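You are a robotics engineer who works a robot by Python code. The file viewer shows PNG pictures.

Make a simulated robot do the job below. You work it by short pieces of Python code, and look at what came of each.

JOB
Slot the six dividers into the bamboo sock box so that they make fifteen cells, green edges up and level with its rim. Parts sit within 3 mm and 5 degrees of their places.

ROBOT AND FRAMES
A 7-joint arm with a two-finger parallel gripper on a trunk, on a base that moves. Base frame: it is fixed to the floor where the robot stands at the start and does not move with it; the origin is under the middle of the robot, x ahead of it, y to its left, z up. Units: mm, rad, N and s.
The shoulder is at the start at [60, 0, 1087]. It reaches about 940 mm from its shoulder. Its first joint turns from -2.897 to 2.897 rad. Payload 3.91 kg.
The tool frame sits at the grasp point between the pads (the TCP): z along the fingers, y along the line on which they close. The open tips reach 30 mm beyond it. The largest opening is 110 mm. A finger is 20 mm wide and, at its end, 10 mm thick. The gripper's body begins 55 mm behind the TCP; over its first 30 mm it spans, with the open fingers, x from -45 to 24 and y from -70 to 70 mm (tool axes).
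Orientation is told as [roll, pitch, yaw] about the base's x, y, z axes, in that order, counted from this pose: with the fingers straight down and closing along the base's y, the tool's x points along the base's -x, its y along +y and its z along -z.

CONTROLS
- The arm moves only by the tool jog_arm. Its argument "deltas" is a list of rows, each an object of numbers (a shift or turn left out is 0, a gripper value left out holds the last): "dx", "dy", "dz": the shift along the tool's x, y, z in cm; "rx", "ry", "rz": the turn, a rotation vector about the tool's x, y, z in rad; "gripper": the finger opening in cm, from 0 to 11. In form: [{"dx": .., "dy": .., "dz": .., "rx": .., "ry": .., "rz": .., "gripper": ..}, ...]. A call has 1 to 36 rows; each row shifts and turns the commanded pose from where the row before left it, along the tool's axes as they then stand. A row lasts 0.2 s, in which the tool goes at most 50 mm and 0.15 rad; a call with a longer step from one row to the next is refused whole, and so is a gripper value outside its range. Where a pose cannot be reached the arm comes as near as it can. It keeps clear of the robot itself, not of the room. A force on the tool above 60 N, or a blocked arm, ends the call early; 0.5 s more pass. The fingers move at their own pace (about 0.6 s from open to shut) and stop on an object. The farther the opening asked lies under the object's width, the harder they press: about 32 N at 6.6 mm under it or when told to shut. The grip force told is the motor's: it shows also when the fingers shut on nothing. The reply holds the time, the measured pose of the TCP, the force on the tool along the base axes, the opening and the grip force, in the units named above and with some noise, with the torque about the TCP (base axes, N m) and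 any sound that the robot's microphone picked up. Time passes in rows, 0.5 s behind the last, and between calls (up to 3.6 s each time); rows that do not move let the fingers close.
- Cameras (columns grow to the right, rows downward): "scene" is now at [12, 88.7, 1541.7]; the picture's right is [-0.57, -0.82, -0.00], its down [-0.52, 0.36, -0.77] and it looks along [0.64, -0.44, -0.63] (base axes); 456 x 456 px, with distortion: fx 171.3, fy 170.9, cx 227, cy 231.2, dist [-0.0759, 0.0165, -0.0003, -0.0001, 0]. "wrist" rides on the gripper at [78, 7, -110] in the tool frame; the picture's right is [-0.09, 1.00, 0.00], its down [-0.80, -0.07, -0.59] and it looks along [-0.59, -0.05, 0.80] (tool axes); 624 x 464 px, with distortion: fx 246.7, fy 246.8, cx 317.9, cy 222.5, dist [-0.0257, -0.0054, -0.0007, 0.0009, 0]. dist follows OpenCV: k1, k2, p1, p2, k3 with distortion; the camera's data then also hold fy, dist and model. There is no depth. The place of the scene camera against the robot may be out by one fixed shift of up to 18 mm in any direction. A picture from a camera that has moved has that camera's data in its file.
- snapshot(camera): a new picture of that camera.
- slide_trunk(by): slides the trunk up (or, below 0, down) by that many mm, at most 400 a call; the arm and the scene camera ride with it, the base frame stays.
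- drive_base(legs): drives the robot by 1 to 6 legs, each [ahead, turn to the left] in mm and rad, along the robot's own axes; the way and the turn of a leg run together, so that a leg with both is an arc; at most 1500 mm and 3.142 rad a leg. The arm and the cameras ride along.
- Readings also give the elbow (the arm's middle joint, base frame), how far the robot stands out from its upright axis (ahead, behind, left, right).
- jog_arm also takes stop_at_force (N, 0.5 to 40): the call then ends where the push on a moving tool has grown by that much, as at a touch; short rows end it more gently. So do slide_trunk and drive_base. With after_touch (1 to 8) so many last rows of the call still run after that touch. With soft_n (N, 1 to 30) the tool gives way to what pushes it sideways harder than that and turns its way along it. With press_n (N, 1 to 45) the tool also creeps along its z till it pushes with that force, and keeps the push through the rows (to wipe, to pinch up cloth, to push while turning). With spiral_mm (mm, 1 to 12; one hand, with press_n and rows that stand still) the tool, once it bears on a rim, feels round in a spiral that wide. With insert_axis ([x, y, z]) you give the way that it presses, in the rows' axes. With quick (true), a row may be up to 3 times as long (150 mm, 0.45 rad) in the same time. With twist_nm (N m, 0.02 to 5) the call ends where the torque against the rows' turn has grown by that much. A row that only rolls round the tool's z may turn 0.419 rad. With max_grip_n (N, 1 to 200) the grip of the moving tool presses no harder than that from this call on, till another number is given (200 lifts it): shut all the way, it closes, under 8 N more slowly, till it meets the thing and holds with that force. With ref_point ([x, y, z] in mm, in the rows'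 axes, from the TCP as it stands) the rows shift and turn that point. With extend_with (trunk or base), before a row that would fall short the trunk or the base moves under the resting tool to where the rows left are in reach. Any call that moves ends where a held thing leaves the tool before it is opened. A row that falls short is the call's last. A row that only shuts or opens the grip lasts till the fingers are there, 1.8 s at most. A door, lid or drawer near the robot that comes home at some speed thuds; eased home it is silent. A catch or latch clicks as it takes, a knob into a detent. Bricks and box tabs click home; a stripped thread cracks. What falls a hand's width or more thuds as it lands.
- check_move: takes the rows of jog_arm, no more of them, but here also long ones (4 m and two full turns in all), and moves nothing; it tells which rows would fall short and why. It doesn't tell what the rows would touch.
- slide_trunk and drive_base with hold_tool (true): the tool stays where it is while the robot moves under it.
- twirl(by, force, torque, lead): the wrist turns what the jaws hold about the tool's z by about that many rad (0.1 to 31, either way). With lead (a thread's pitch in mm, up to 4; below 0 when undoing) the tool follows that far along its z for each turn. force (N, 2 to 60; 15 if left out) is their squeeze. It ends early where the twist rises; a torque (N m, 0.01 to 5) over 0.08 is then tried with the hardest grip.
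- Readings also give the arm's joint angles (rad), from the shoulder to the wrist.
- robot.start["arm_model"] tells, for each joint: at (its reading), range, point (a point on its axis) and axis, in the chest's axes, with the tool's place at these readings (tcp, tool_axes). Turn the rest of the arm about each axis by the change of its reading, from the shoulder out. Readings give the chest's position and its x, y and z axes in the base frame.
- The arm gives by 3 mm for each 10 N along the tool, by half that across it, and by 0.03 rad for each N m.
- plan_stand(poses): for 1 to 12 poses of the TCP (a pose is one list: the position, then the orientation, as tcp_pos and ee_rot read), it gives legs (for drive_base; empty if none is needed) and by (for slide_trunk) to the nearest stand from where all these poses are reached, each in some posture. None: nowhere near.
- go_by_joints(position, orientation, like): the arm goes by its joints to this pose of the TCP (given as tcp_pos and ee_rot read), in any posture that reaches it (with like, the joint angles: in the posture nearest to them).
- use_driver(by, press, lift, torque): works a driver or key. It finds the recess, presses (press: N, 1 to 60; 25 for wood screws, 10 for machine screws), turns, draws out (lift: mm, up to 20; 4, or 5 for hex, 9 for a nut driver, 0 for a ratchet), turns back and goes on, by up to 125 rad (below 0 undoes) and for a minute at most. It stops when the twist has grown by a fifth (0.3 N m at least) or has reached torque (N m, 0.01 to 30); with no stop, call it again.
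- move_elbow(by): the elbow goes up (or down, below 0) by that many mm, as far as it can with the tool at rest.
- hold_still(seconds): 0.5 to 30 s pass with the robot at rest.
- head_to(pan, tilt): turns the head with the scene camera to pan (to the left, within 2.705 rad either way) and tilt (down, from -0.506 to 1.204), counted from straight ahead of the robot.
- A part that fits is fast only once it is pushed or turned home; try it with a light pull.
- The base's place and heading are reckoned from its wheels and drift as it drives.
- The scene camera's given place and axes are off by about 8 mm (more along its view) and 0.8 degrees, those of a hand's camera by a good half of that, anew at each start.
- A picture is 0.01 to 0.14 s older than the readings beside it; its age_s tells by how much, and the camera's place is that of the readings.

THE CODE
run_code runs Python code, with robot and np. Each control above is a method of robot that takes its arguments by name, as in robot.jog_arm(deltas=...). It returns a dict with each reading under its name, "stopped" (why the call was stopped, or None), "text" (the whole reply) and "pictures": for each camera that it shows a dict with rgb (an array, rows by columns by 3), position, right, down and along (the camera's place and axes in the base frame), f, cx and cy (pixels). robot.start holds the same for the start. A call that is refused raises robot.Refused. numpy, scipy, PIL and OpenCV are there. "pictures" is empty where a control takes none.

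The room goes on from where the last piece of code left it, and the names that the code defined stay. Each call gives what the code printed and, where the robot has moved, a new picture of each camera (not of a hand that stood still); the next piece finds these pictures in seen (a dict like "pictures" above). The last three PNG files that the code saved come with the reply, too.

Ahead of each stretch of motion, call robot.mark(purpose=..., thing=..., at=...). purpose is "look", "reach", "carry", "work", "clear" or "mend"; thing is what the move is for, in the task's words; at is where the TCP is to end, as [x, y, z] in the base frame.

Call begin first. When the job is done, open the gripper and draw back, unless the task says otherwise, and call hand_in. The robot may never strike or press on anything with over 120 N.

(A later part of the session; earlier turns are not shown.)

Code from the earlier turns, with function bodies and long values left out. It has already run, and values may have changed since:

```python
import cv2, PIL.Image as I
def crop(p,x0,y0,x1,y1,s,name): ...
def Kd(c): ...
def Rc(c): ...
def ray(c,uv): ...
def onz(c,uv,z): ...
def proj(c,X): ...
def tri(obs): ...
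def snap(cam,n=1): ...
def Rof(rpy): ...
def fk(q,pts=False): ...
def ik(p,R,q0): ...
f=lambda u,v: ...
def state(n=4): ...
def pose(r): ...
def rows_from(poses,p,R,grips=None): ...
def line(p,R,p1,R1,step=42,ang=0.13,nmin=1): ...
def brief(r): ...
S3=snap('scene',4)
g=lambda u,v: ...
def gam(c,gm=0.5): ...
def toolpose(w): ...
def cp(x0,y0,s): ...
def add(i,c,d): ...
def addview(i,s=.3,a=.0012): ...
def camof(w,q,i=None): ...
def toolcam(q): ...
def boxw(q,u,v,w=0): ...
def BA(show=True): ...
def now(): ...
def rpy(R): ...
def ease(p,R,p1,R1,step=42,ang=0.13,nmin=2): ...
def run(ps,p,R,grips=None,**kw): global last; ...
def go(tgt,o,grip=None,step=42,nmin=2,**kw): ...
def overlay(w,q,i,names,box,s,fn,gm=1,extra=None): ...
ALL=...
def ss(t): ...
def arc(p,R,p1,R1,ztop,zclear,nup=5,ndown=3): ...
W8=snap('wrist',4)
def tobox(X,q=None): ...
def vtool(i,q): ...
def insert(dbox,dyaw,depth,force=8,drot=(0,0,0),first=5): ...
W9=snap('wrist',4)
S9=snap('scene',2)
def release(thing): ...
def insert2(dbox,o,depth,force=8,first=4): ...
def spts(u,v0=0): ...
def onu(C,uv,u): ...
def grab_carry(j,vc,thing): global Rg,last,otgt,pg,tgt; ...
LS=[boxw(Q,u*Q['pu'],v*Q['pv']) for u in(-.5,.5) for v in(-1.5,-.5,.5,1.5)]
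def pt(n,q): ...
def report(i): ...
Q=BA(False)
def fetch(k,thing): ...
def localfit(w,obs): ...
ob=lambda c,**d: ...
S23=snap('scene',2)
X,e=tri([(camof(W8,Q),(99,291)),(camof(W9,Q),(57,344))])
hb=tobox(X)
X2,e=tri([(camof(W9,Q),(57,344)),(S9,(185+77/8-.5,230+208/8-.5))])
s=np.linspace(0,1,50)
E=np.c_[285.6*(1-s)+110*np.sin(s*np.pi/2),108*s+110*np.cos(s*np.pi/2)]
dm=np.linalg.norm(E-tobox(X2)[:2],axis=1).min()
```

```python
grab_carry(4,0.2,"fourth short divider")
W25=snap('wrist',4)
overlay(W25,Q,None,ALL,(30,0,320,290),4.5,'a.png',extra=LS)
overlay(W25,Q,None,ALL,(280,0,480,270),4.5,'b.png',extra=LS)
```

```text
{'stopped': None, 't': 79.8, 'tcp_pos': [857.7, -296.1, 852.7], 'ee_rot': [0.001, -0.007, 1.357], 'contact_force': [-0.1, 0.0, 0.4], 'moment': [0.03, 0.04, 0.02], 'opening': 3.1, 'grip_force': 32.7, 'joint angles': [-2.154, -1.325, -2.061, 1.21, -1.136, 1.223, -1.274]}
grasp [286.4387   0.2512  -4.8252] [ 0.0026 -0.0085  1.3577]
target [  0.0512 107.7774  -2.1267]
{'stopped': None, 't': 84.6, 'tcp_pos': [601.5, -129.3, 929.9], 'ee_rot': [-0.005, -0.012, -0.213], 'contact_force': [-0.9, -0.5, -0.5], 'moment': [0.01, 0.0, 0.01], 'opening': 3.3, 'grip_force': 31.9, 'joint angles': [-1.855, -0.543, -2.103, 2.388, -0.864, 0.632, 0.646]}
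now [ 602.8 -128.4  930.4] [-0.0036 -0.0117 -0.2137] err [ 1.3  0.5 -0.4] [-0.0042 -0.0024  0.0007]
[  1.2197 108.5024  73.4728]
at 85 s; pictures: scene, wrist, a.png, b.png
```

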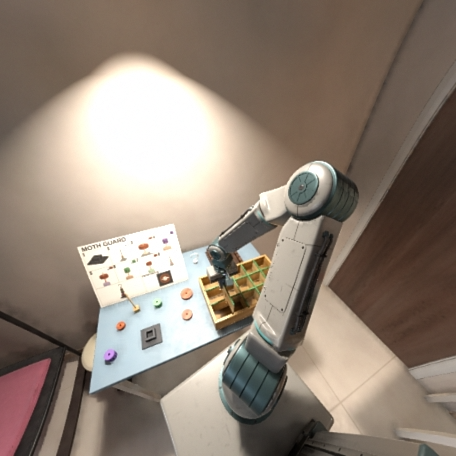

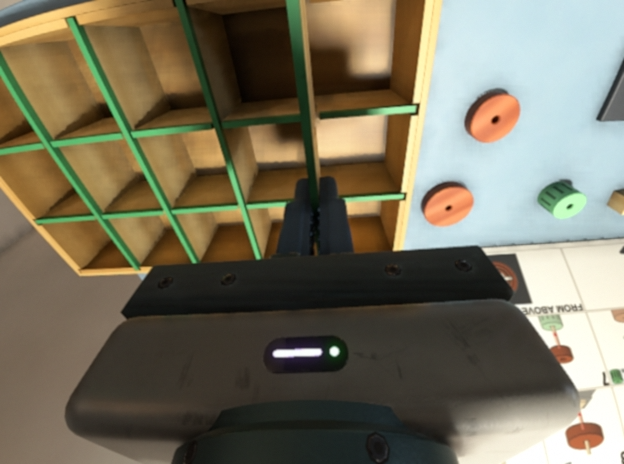

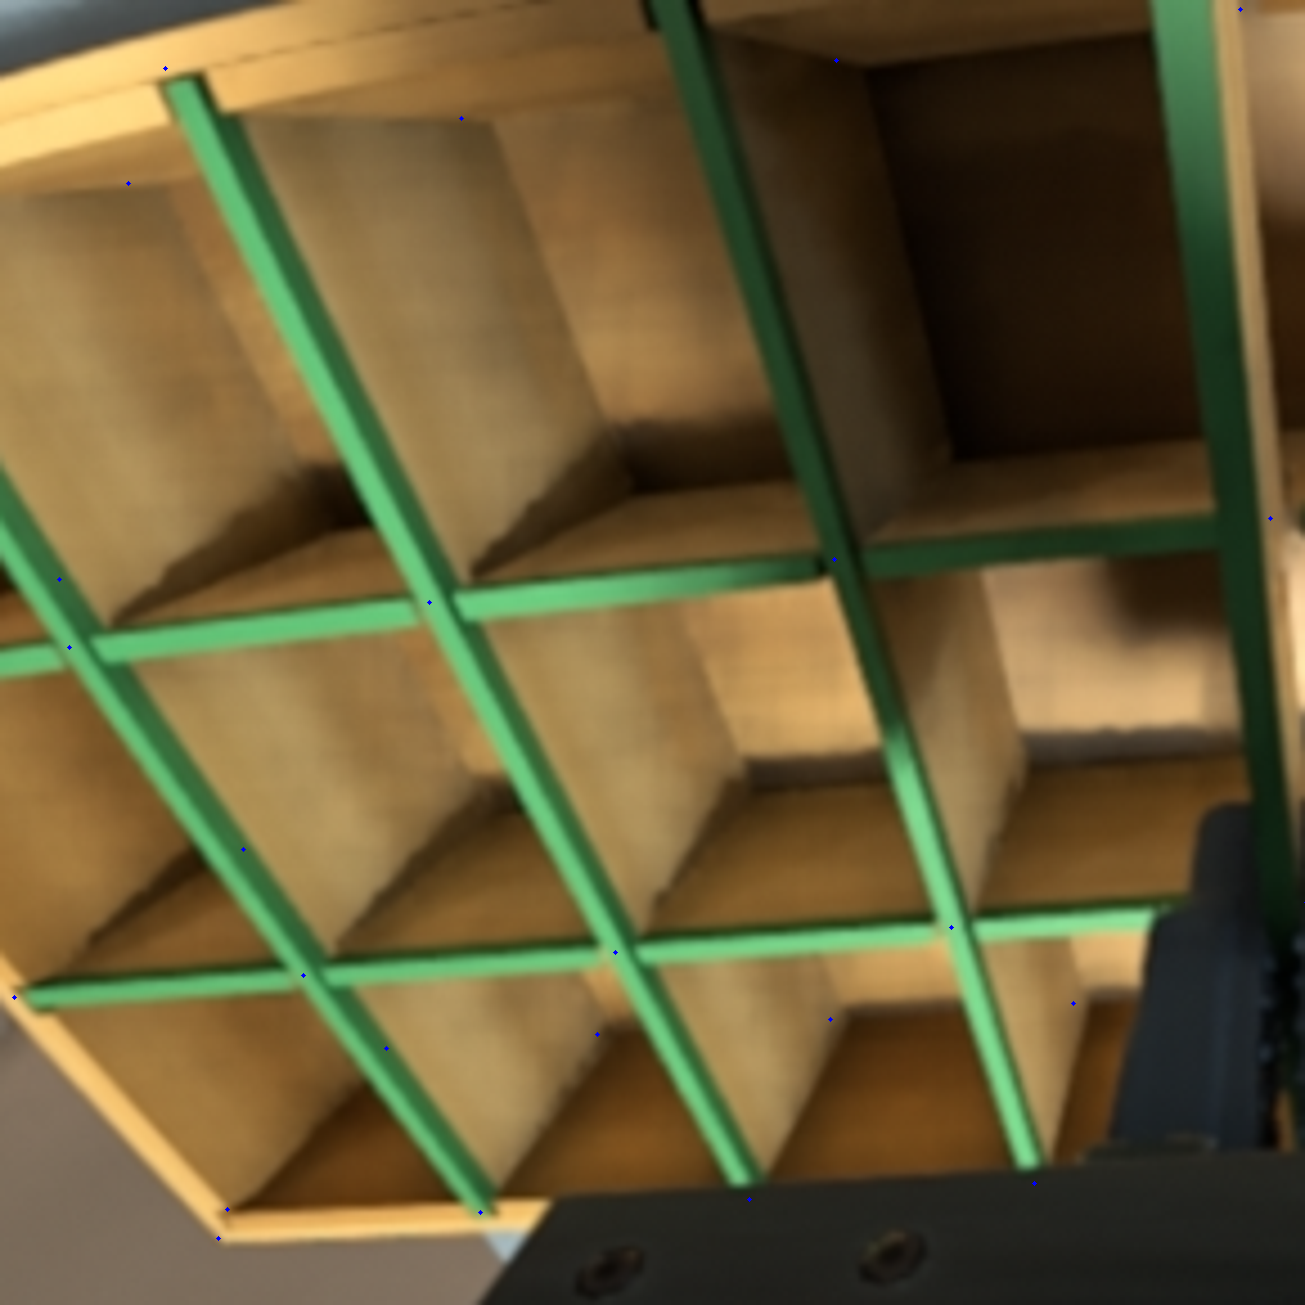

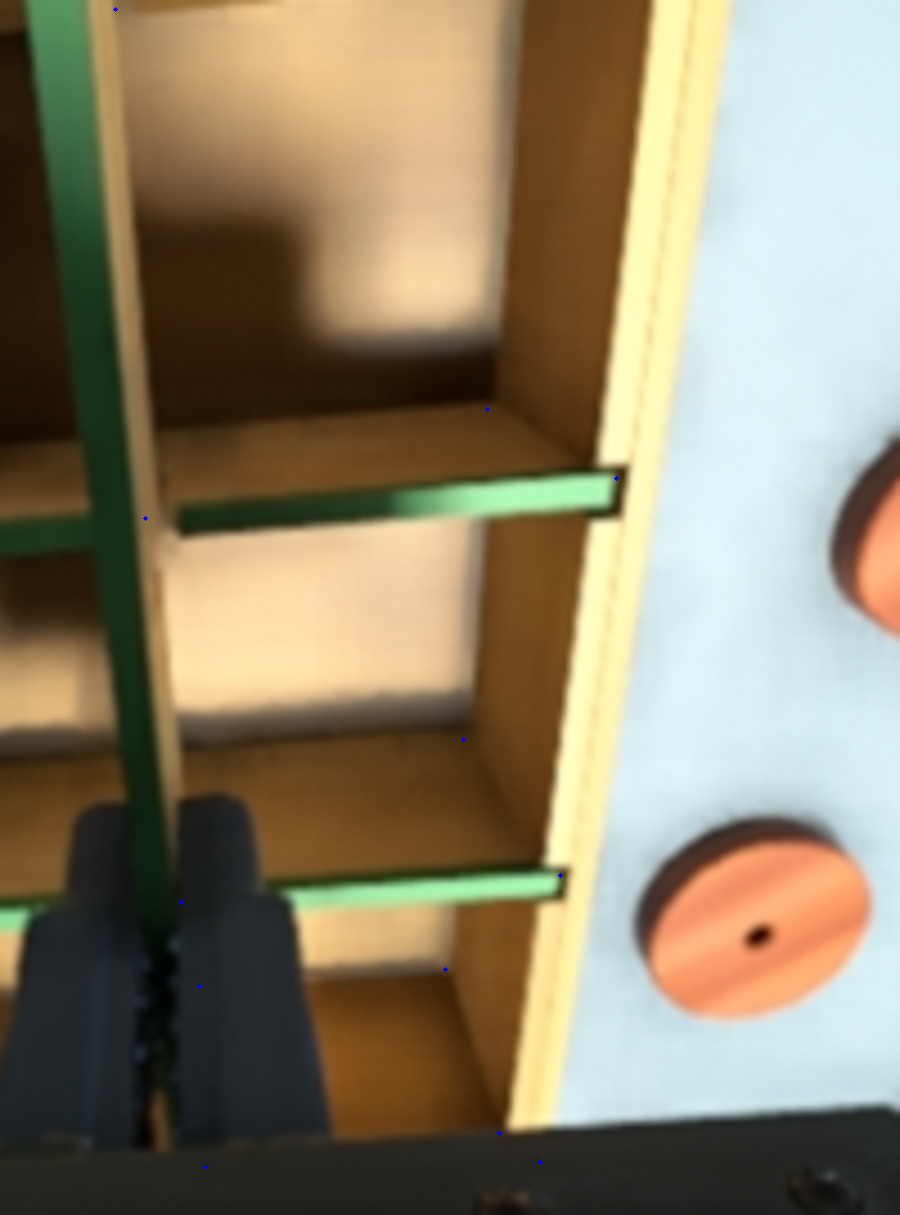

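```python
ca,cb=cp(30,0,4.5),cp(280,0,4.5)
pl,Rl=localfit(W25,ob(ca,b_r2=(23,1001),P1_1=(79,653),P2_1=(310,978),P1_2=(438,610),P2_2=(621,957),P1_3=(843,567),P2_3=(958,933),b_n2=(182,77),b_f1=(487,1217),o_fr=(226,1241),i_fr=(236,1210))+ob(cb,b_l1=(624,491),b_l2=(566,884),d_fl=(452,976)))
```

```text
[-1.8371 -0.9958  0.0606 -0.0007  0.0009  0.0022 -0.3775 -0.3594] rms 0.421653469722976
tcp in box [ -0.3635 107.1385  73.5333] [-0.0044 -0.011  -0.2115] target [  0.0512 107.7774  -2.1267] [0, np.float64(-0.008496486414807602), np.float64(-0.2144352384805063)]
at 85 s; pictures: none, as the robot has not moved
```

```python
r=insert2((.4,.5),[0,-0.009,Q['th']-.0015],78.7)
W26=snap('wrist',2);S26=snap('scene',2)
crop(S26,185,230,305,335,8,'b.png')
```

```text
{'stopped': "stopped in row 16: the force on the tool changed by as much as was asked; the commanded pose now lies on the row's line, as far along as the tool got", 't': 88.5, 'tcp_pos': [601.4, -129.0, 852.6], 'ee_rot': [-0.006, -0.009, -0.215], 'contact_force': [-0.7, 0.2, 1.3], 'moment': [0.0, 0.03, -0.03], 'opening': 3.3, 'grip_force': 32.1, 'joint angles': [-1.974, -0.78, -2.248, 2.393, -1.302, 0.607, 1.012]}
now [ 602.5 -128.8  855. ] [-0.0061 -0.011  -0.2155] err [-0.9 -0.8  3.3] [-0.0064 -0.0007  0.0004]
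box [  0.9361 108.0377  -1.961 ]
at 89 s; pictures: scene, wrist, b.png
```

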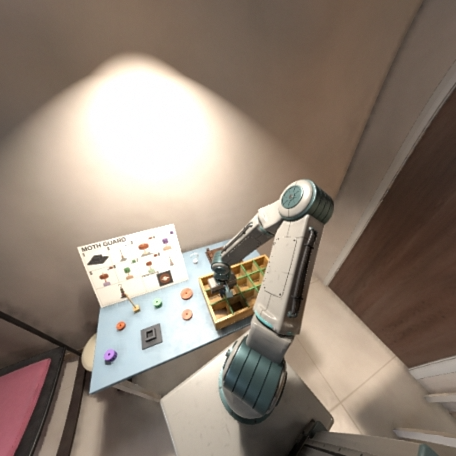

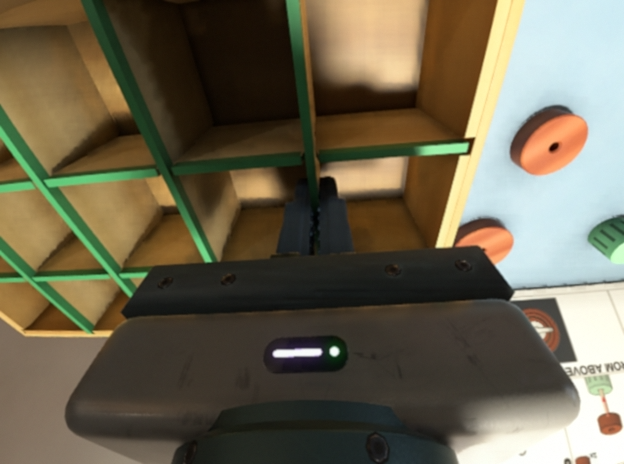

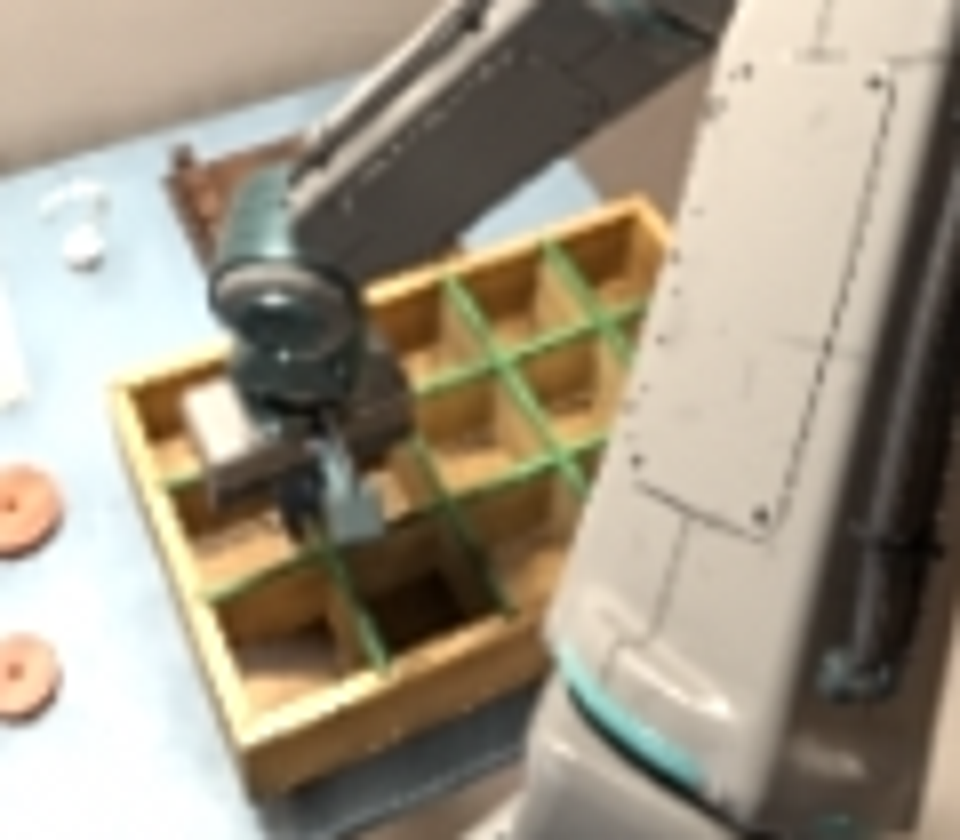

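```python
t=np.array([545,-290,1030.])
robot.mark(purpose="clear",thing="fourth short divider",at=t.tolist())
r=robot.jog_arm(deltas=[{'gripper':1.8}]);brief(r)
p,R=now();ps=[];gs=[]
for k in range(1,11):
    x=p+(t-p)*ss((k-3)/7);x[2]=p[2]+(t[2]-p[2])*ss(k/8);ps.append((x,R));gs.append(11 if k>=6 else None)
run(ps,p,R,gs)
W27=snap('wrist',4);S27=snap('scene',3)
TOP=[n for n in ALL if n[0] in 'ob']
overlay(W27,Q,None,TOP,(160,0,600,270),3.3,'a.png',extra=LS)
a=I.fromarray(S27['rgb']).crop((80,215,305,395)).resize((900,720),I.BICUBIC);b=I.fromarray(S3['rgb']).crop((80,215,305,395)).resize((900,720),I.BICUBIC)
I.fromarray(np.hstack([np.array(b),np.array(a)])).save('b.png')
```

```text
{'stopped': None, 't': 89.1, 'tcp_pos': [601.3, -129.1, 852.5], 'ee_rot': [-0.006, -0.009, -0.217], 'contact_force': [0.3, -0.4, -0.1], 'moment': [0.0, -0.01, -0.03], 'opening': 18.1, 'grip_force': 0.1, 'joint angles': [-1.974, -0.78, -2.25, 2.393, -1.302, 0.607, 1.012]}
{'stopped': None, 't': 91.5, 'tcp_pos': [546.8, -291.2, 1028.9], 'ee_rot': [-0.003, -0.01, -0.21], 'contact_force': [0.0, -0.7, 0.9], 'moment': [0.0, -0.01, 0.01], 'opening': 110.1, 'grip_force': 0.0, 'joint angles': [-1.173, -0.663, -1.695, 2.149, -0.784, 1.045, 0.115]}
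now [ 546.8 -292.  1028.7] [-0.003  -0.0107 -0.2148] err [ 1.8 -2.  -1.3] [ 0.0033 -0.0005  0.001 ]
at 92 s; pictures: scene, wrist, a.png, b.png
```

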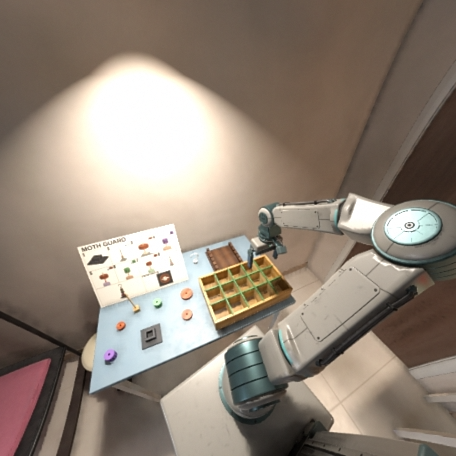

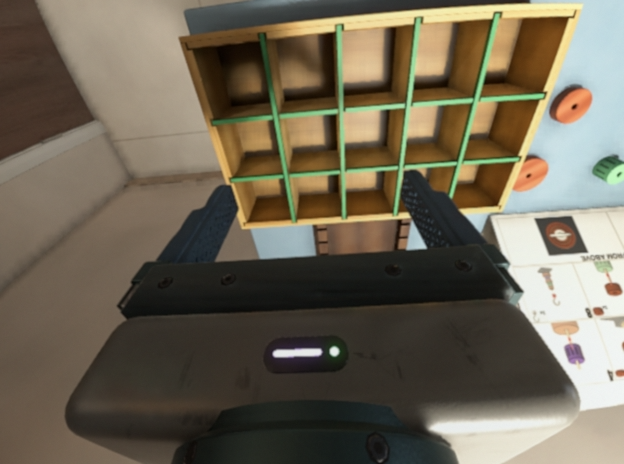

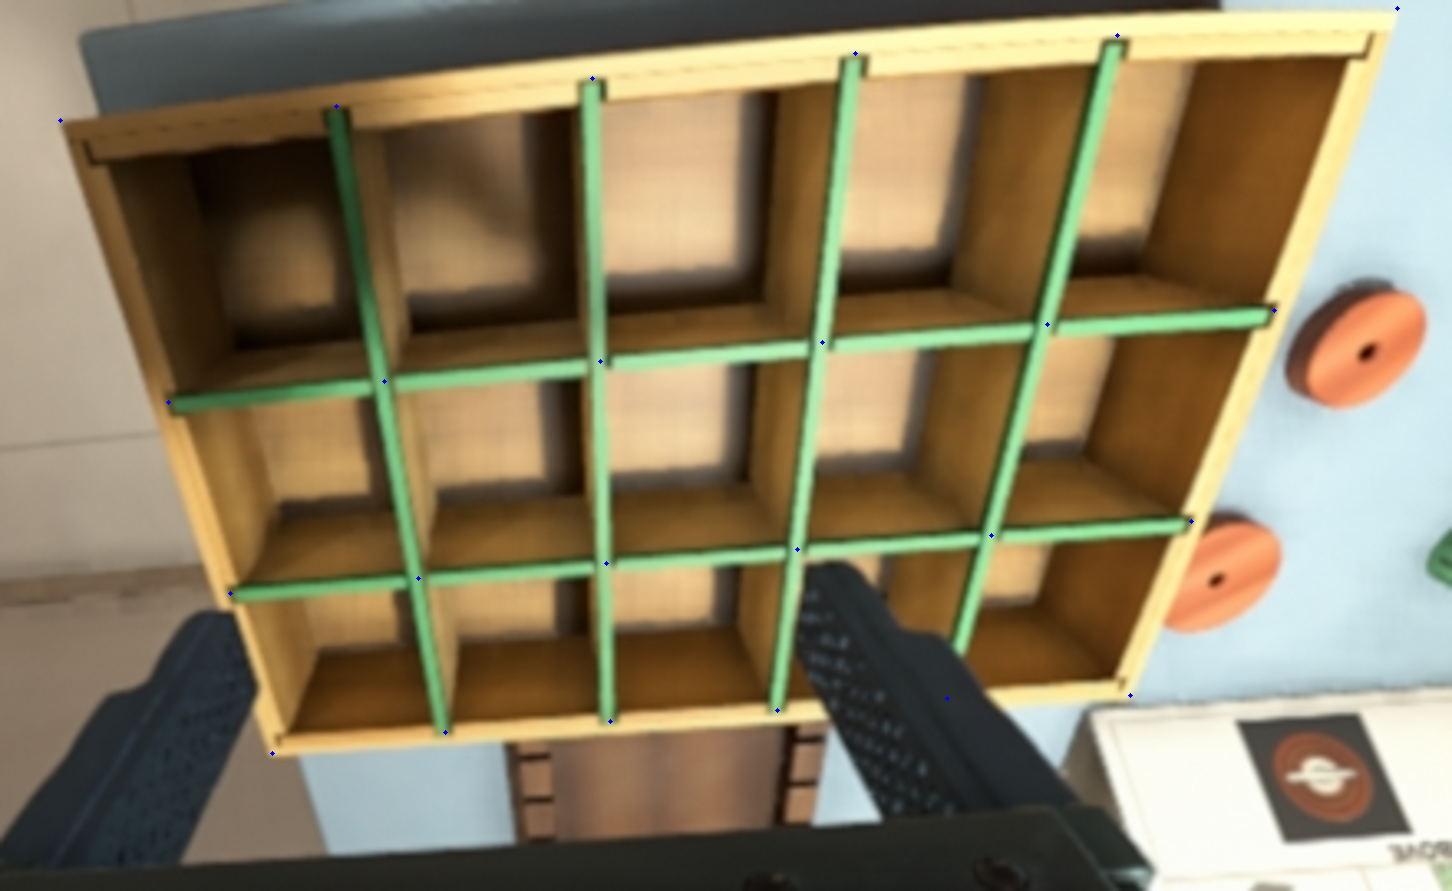

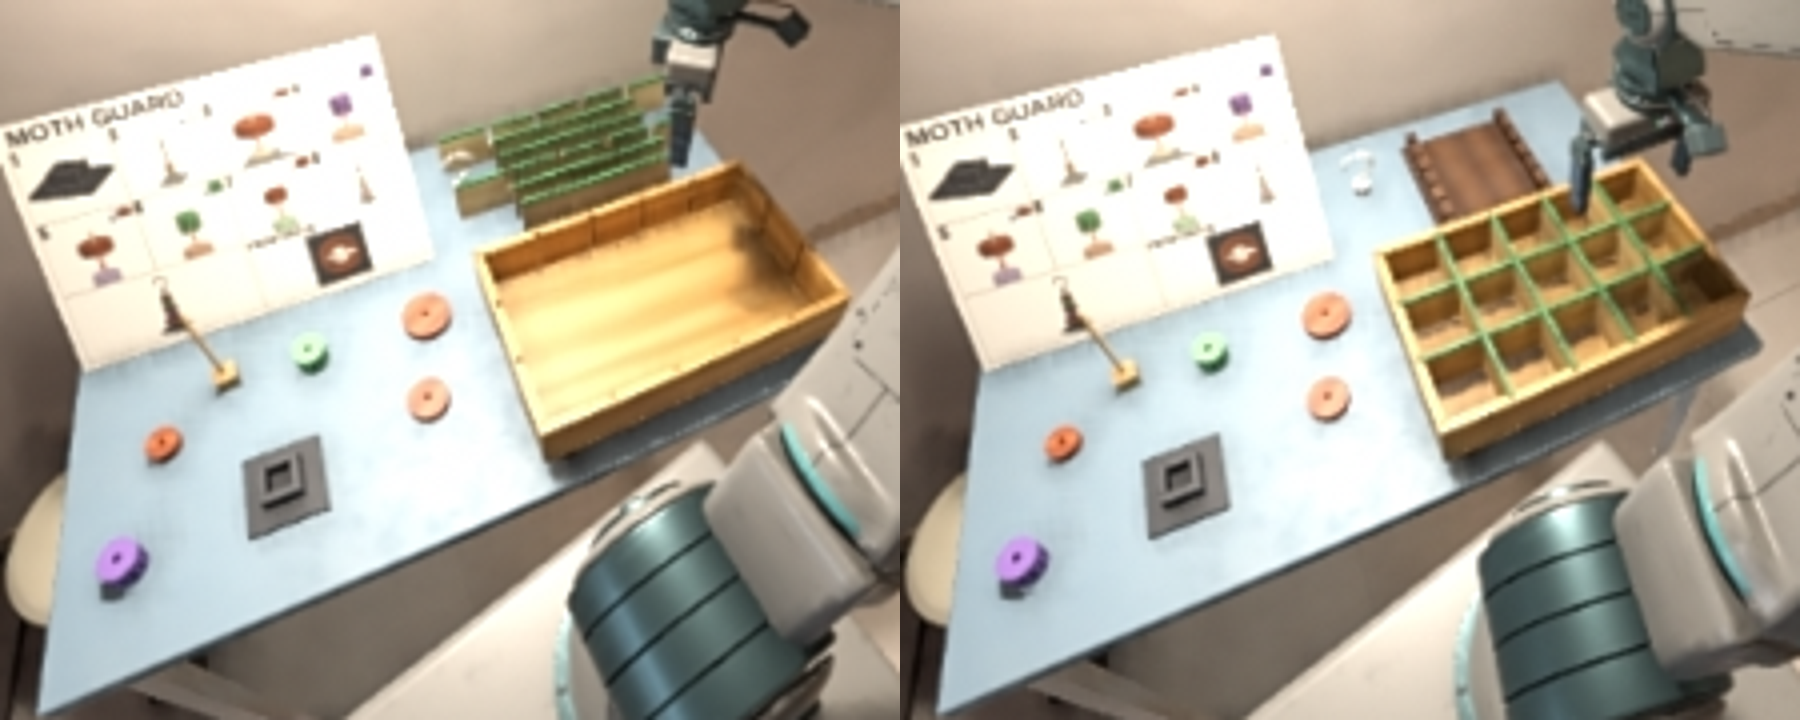

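Request:
hand_in()

```text
Handed in.
```

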